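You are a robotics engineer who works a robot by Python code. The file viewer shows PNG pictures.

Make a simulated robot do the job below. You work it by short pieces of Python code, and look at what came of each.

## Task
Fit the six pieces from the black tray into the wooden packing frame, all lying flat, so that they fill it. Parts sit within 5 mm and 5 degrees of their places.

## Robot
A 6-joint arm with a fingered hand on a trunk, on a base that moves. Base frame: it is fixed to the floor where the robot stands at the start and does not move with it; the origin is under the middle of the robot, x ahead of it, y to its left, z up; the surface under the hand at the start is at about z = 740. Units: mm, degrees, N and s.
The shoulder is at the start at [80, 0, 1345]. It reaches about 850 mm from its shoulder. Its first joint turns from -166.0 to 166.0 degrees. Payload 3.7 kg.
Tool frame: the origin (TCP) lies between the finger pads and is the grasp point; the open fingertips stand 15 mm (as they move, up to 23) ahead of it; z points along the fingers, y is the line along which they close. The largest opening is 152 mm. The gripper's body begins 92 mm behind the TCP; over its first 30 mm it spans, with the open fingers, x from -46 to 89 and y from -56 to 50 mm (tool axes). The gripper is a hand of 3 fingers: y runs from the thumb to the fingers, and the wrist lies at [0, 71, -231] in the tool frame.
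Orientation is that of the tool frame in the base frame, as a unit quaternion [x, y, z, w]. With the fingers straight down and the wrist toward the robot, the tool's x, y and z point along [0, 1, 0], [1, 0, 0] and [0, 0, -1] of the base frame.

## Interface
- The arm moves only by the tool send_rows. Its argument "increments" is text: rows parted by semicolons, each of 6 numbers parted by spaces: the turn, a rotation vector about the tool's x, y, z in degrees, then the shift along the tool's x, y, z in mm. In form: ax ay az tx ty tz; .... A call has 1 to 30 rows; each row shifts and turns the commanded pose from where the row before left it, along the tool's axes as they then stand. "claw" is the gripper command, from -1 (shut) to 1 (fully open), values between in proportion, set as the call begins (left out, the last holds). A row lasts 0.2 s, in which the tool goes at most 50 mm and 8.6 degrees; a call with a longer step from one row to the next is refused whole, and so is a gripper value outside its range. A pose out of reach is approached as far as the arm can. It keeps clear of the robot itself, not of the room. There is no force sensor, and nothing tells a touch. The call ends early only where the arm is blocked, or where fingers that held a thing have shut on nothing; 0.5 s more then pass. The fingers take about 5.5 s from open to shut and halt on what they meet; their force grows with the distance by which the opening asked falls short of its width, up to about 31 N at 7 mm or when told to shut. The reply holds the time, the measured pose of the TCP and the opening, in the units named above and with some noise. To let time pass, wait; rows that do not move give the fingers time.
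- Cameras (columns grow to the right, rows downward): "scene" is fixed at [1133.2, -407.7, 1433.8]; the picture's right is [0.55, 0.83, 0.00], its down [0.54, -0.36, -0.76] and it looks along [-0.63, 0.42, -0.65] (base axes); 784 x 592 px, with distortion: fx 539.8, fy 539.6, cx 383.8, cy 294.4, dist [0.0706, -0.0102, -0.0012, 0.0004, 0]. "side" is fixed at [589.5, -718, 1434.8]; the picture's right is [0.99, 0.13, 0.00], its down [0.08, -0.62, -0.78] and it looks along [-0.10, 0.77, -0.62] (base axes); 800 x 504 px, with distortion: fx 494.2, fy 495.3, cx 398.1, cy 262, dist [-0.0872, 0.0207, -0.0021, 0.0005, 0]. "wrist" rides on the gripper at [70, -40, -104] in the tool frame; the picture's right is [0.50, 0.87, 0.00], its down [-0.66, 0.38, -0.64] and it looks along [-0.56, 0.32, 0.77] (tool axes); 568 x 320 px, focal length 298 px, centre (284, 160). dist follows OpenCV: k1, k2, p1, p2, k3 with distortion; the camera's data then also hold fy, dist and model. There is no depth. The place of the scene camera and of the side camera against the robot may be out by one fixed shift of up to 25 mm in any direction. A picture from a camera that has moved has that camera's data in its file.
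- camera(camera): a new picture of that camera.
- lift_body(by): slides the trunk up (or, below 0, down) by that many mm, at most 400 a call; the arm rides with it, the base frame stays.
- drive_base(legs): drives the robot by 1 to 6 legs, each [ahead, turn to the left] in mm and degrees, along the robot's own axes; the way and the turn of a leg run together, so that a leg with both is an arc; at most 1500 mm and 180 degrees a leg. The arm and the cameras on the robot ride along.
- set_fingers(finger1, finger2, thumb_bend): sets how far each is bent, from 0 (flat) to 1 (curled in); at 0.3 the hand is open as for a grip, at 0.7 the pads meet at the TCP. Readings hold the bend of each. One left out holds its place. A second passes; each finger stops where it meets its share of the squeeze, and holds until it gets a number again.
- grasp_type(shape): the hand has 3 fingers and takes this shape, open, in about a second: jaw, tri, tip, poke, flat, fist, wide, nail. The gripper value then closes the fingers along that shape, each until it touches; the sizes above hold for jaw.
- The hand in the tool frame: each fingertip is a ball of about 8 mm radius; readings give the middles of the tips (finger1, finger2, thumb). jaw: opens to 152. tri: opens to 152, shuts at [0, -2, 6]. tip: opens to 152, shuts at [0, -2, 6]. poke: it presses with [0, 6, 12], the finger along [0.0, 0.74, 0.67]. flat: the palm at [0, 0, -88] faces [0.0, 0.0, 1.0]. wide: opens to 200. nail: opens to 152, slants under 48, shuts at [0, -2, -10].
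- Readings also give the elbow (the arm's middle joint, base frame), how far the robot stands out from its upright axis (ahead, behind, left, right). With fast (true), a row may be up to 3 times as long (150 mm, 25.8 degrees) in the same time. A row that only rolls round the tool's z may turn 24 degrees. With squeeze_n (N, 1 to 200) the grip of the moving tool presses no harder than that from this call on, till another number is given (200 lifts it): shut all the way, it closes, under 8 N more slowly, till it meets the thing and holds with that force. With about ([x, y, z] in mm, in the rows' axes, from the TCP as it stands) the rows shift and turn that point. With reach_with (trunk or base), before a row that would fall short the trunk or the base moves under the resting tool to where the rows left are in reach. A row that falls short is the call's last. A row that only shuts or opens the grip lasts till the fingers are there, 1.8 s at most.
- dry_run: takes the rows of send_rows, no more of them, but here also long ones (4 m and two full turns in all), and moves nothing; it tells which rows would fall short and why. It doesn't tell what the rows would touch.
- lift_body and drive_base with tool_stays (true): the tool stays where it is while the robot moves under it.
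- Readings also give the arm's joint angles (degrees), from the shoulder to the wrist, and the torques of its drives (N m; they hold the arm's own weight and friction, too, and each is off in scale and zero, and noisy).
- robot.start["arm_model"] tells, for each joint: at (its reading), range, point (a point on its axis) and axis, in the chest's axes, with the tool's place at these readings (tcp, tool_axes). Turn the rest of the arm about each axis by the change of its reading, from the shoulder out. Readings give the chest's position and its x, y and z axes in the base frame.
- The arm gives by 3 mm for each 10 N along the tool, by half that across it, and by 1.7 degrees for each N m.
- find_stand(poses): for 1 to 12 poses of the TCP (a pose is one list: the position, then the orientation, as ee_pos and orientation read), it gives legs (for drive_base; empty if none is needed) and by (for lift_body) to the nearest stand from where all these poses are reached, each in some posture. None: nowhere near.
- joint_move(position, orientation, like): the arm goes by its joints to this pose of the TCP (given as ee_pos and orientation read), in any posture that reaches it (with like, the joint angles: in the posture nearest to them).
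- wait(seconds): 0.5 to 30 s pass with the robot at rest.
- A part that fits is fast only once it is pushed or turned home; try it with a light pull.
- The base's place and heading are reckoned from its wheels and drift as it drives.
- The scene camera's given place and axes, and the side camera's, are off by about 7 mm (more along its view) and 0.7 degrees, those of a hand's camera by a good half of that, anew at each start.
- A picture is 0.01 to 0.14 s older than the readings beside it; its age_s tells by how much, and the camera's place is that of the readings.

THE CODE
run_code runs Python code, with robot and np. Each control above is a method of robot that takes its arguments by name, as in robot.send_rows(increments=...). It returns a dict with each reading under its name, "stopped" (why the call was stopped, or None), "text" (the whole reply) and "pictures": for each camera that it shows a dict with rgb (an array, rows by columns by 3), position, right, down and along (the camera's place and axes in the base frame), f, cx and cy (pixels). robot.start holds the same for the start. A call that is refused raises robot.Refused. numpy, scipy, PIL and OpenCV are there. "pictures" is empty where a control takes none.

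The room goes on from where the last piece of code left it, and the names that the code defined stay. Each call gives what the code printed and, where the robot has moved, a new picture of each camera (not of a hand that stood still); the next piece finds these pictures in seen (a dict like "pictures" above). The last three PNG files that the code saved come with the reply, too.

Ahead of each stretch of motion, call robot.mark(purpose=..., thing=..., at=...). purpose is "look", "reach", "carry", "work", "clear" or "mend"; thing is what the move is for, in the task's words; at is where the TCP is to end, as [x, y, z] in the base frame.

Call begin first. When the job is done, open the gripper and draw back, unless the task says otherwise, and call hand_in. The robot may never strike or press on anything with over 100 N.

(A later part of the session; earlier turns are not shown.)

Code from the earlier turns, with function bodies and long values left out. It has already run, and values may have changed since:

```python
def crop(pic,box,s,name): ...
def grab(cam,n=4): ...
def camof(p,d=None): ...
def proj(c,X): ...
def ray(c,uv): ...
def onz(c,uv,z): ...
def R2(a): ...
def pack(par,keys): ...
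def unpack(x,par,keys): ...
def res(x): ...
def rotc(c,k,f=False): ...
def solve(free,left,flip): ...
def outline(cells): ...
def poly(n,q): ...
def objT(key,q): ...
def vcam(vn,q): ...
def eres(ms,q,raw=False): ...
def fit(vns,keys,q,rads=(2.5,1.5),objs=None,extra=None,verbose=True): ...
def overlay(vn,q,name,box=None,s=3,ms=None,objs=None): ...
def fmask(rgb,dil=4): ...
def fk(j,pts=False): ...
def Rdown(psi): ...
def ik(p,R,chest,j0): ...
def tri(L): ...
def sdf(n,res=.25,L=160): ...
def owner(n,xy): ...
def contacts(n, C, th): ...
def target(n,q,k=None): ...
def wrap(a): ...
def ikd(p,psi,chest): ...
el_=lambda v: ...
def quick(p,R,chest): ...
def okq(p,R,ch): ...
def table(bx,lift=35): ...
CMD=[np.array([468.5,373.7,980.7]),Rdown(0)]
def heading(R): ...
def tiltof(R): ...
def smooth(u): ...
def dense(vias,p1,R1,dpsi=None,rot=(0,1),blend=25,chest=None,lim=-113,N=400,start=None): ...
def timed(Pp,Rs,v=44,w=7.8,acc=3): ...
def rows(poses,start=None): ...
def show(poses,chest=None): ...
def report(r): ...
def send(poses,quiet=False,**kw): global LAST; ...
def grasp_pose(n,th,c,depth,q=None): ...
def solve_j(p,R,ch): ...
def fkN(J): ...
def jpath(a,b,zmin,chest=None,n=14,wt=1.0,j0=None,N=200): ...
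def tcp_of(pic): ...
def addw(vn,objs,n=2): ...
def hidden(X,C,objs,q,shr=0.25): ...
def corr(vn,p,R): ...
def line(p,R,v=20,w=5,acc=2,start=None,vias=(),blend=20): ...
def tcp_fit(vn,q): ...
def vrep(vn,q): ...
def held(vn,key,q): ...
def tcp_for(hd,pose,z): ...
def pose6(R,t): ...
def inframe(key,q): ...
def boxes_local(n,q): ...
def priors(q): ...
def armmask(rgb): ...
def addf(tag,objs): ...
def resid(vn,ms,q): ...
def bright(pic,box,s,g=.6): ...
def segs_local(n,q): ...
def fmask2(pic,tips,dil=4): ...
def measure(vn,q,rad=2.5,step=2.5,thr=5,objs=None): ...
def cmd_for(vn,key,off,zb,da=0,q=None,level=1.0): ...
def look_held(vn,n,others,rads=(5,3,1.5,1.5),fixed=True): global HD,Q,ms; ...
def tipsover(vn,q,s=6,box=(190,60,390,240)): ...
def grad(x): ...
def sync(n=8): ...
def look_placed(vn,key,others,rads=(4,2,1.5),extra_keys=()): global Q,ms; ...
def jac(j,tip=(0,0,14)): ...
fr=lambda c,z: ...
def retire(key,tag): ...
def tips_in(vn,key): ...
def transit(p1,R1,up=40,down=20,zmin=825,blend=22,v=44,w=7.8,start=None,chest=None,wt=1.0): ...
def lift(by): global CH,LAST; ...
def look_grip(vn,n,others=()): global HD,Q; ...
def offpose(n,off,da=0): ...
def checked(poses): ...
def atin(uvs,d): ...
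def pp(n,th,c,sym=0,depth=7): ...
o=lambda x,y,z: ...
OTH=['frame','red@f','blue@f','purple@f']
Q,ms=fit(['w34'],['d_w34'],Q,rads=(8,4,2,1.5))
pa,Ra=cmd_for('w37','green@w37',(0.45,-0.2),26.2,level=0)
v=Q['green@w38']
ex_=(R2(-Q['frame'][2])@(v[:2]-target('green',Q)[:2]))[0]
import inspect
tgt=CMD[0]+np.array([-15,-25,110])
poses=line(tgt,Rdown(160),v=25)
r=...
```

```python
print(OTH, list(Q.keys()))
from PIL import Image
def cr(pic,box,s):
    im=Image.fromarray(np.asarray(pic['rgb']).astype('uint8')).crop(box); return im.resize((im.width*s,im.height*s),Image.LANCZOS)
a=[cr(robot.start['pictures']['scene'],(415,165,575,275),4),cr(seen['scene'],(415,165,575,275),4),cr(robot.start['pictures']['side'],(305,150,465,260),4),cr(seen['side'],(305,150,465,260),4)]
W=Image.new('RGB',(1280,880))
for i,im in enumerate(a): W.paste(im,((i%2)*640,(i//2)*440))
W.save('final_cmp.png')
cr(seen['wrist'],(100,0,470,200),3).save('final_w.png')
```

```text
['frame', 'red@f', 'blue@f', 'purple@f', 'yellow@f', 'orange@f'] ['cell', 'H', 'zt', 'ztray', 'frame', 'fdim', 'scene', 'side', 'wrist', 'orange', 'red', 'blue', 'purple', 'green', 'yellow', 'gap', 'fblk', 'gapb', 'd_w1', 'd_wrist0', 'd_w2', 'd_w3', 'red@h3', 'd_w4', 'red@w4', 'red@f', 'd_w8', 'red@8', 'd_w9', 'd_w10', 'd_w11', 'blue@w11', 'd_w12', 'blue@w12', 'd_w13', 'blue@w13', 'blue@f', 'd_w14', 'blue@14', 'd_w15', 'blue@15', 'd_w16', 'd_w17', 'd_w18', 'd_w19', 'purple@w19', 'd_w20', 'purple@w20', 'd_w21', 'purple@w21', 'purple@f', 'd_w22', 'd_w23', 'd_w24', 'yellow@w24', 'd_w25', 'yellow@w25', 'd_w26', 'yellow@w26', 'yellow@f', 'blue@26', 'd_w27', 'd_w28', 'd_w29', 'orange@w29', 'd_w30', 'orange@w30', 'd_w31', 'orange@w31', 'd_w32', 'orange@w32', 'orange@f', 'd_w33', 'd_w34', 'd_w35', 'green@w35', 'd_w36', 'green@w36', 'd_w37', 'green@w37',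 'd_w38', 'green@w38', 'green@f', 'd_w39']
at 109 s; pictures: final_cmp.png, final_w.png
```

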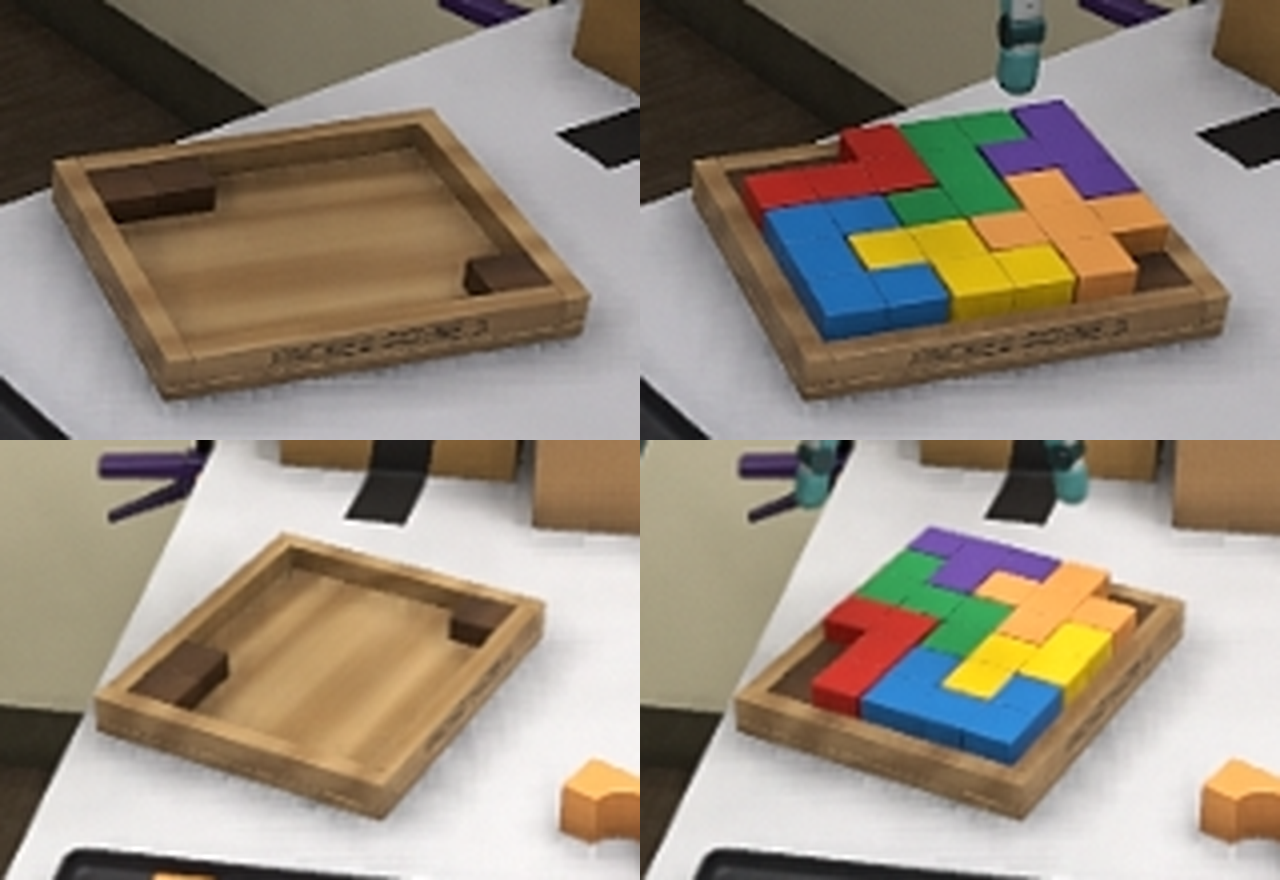

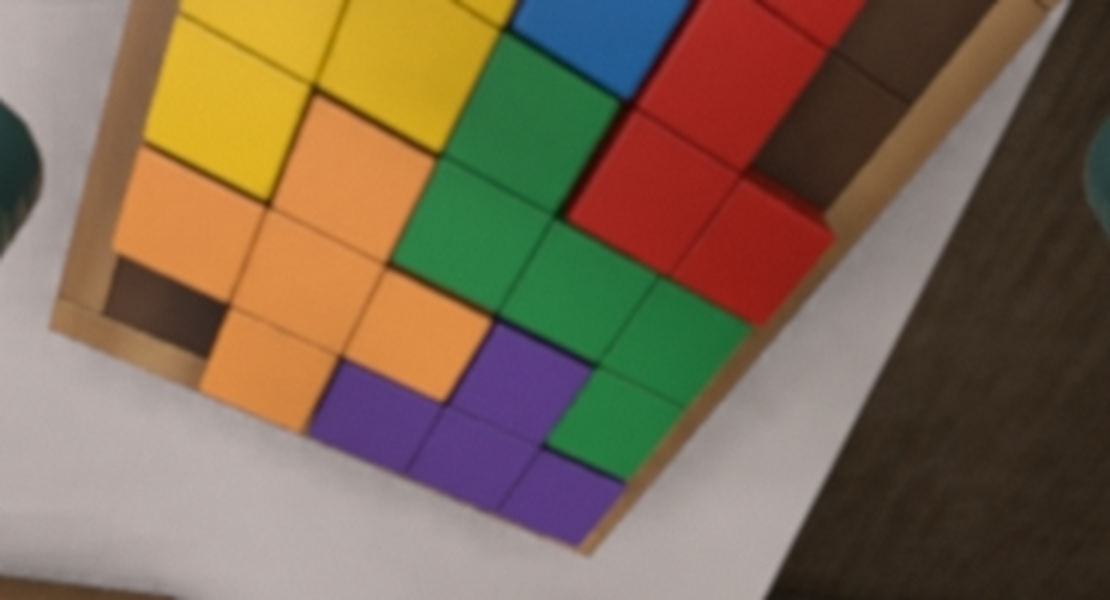

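```python
look_placed('w40','green@f',OTH,extra_keys=['red@f','blue@f','purple@f','yellow@f','orange@f'])
```

```text
w40 tcp by camera [416.36 340.15 910.59] psi 160.00 tilt [-0.18  0.18] minus cmd [ 0.04 -1.1   0.19] -0.00
frame moved [-0.06 -0.2   0.08]
green@f [405.9  377.55 -19.61] +- [0.13 0.14 0.14]
red@f [392.06 346.32 -20.28] +- [0.12 0.16 0.16]
blue@f [433.63 258.8  -20.  ] +- [0.34 0.2  0.39]
purple@f [428.55 443.27 160.25] +- [0.17 0.17 0.3 ]
yellow@f [489.82 311.76  69.86] +- [0.15 0.15 0.15]
orange@f [481.47 388.03 -20.2 ] +- [0.12 0.13 0.12]
n 1975 median|e| 0.127
w40 fit tcp [417.43 340.97 909.58] psi 159.96 tilt [-0.09 -0.03] | fit-cmd [ 1.11 -0.28 -0.82] -0.04 [-0.09 -0.03] | ee-cmd [ 1.18 -0.55 -0.49]
green@f off its place (frame axes) [ 1.18 -0.94] angle 0.58 bottom over table 9.6 tilt 
red@f off its place (frame axes) [-1.07 -0.99] angle -0.09 bottom over table 9.6 tilt 
blue@f off its place (frame axes) [ 0.11 -0.76] angle 0.19 bottom over table 9.6 tilt 
purple@f off its place (frame axes) [-0.17  0.52] angle 0.44 bottom over table 9.6 tilt 
yellow@f off its place (frame axes) [0.6  0.29] angle 0.05 bottom over table 9.6 tilt 
orange@f off its place (frame axes) [0.46 0.97] angle -0.01 bottom over table 9.6 tilt
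at 109 s; pictures: a.png
```

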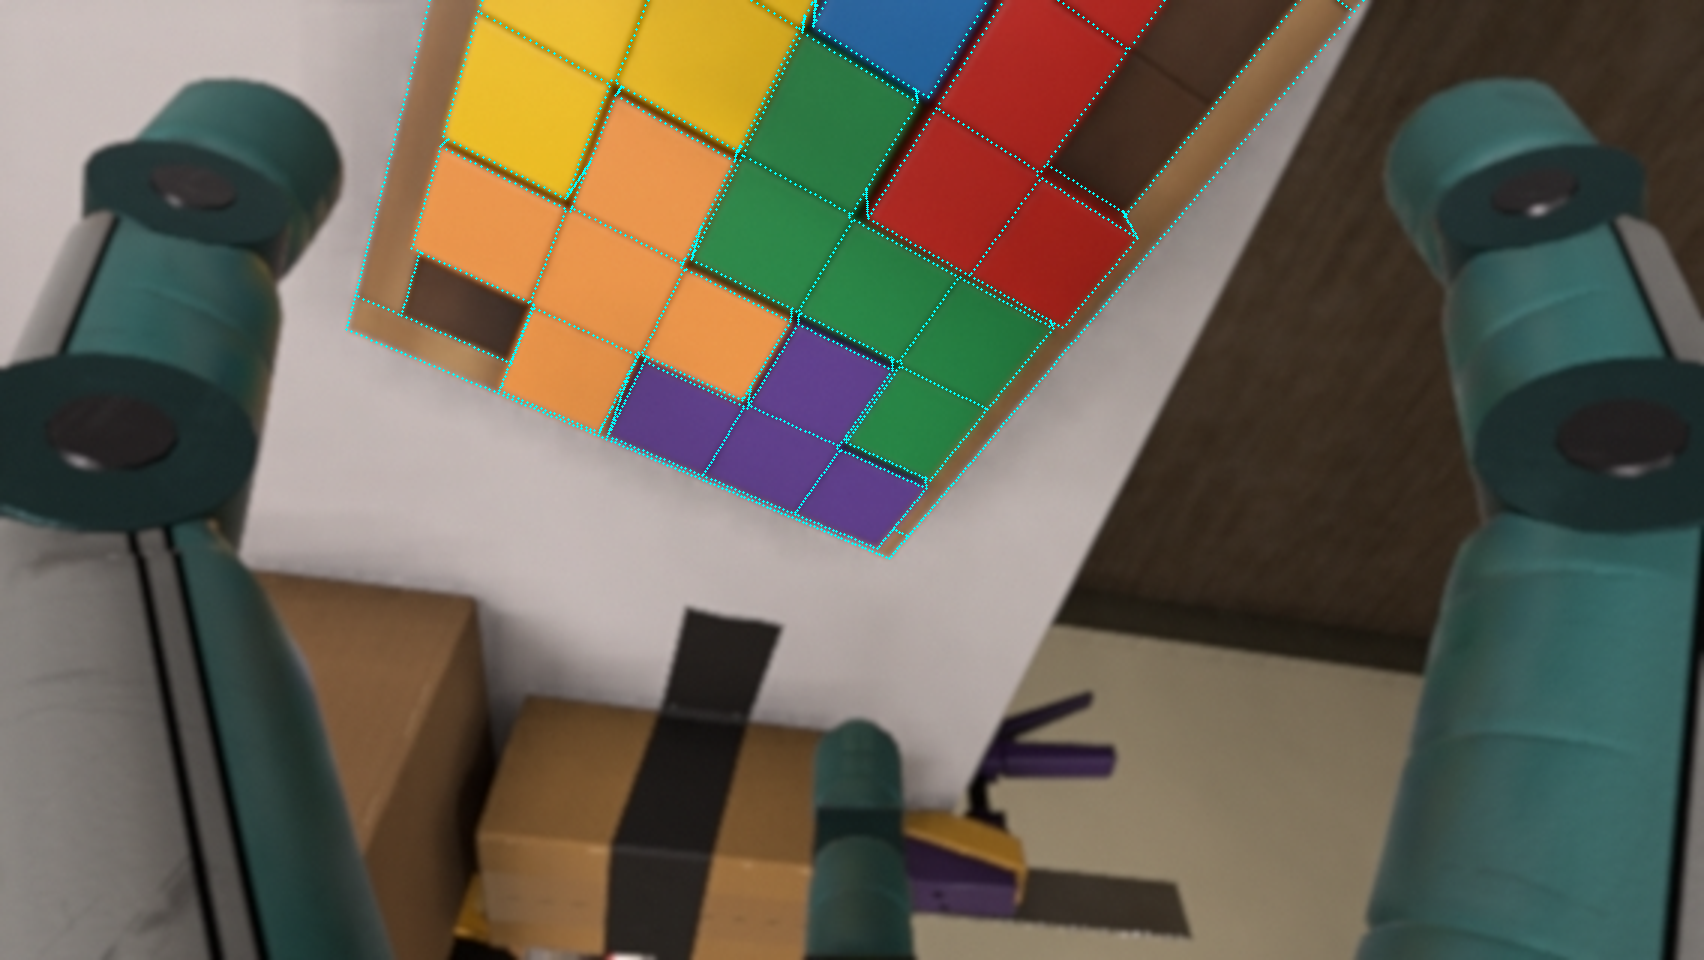

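Request:
hand_in()

```text
Handed in.
```

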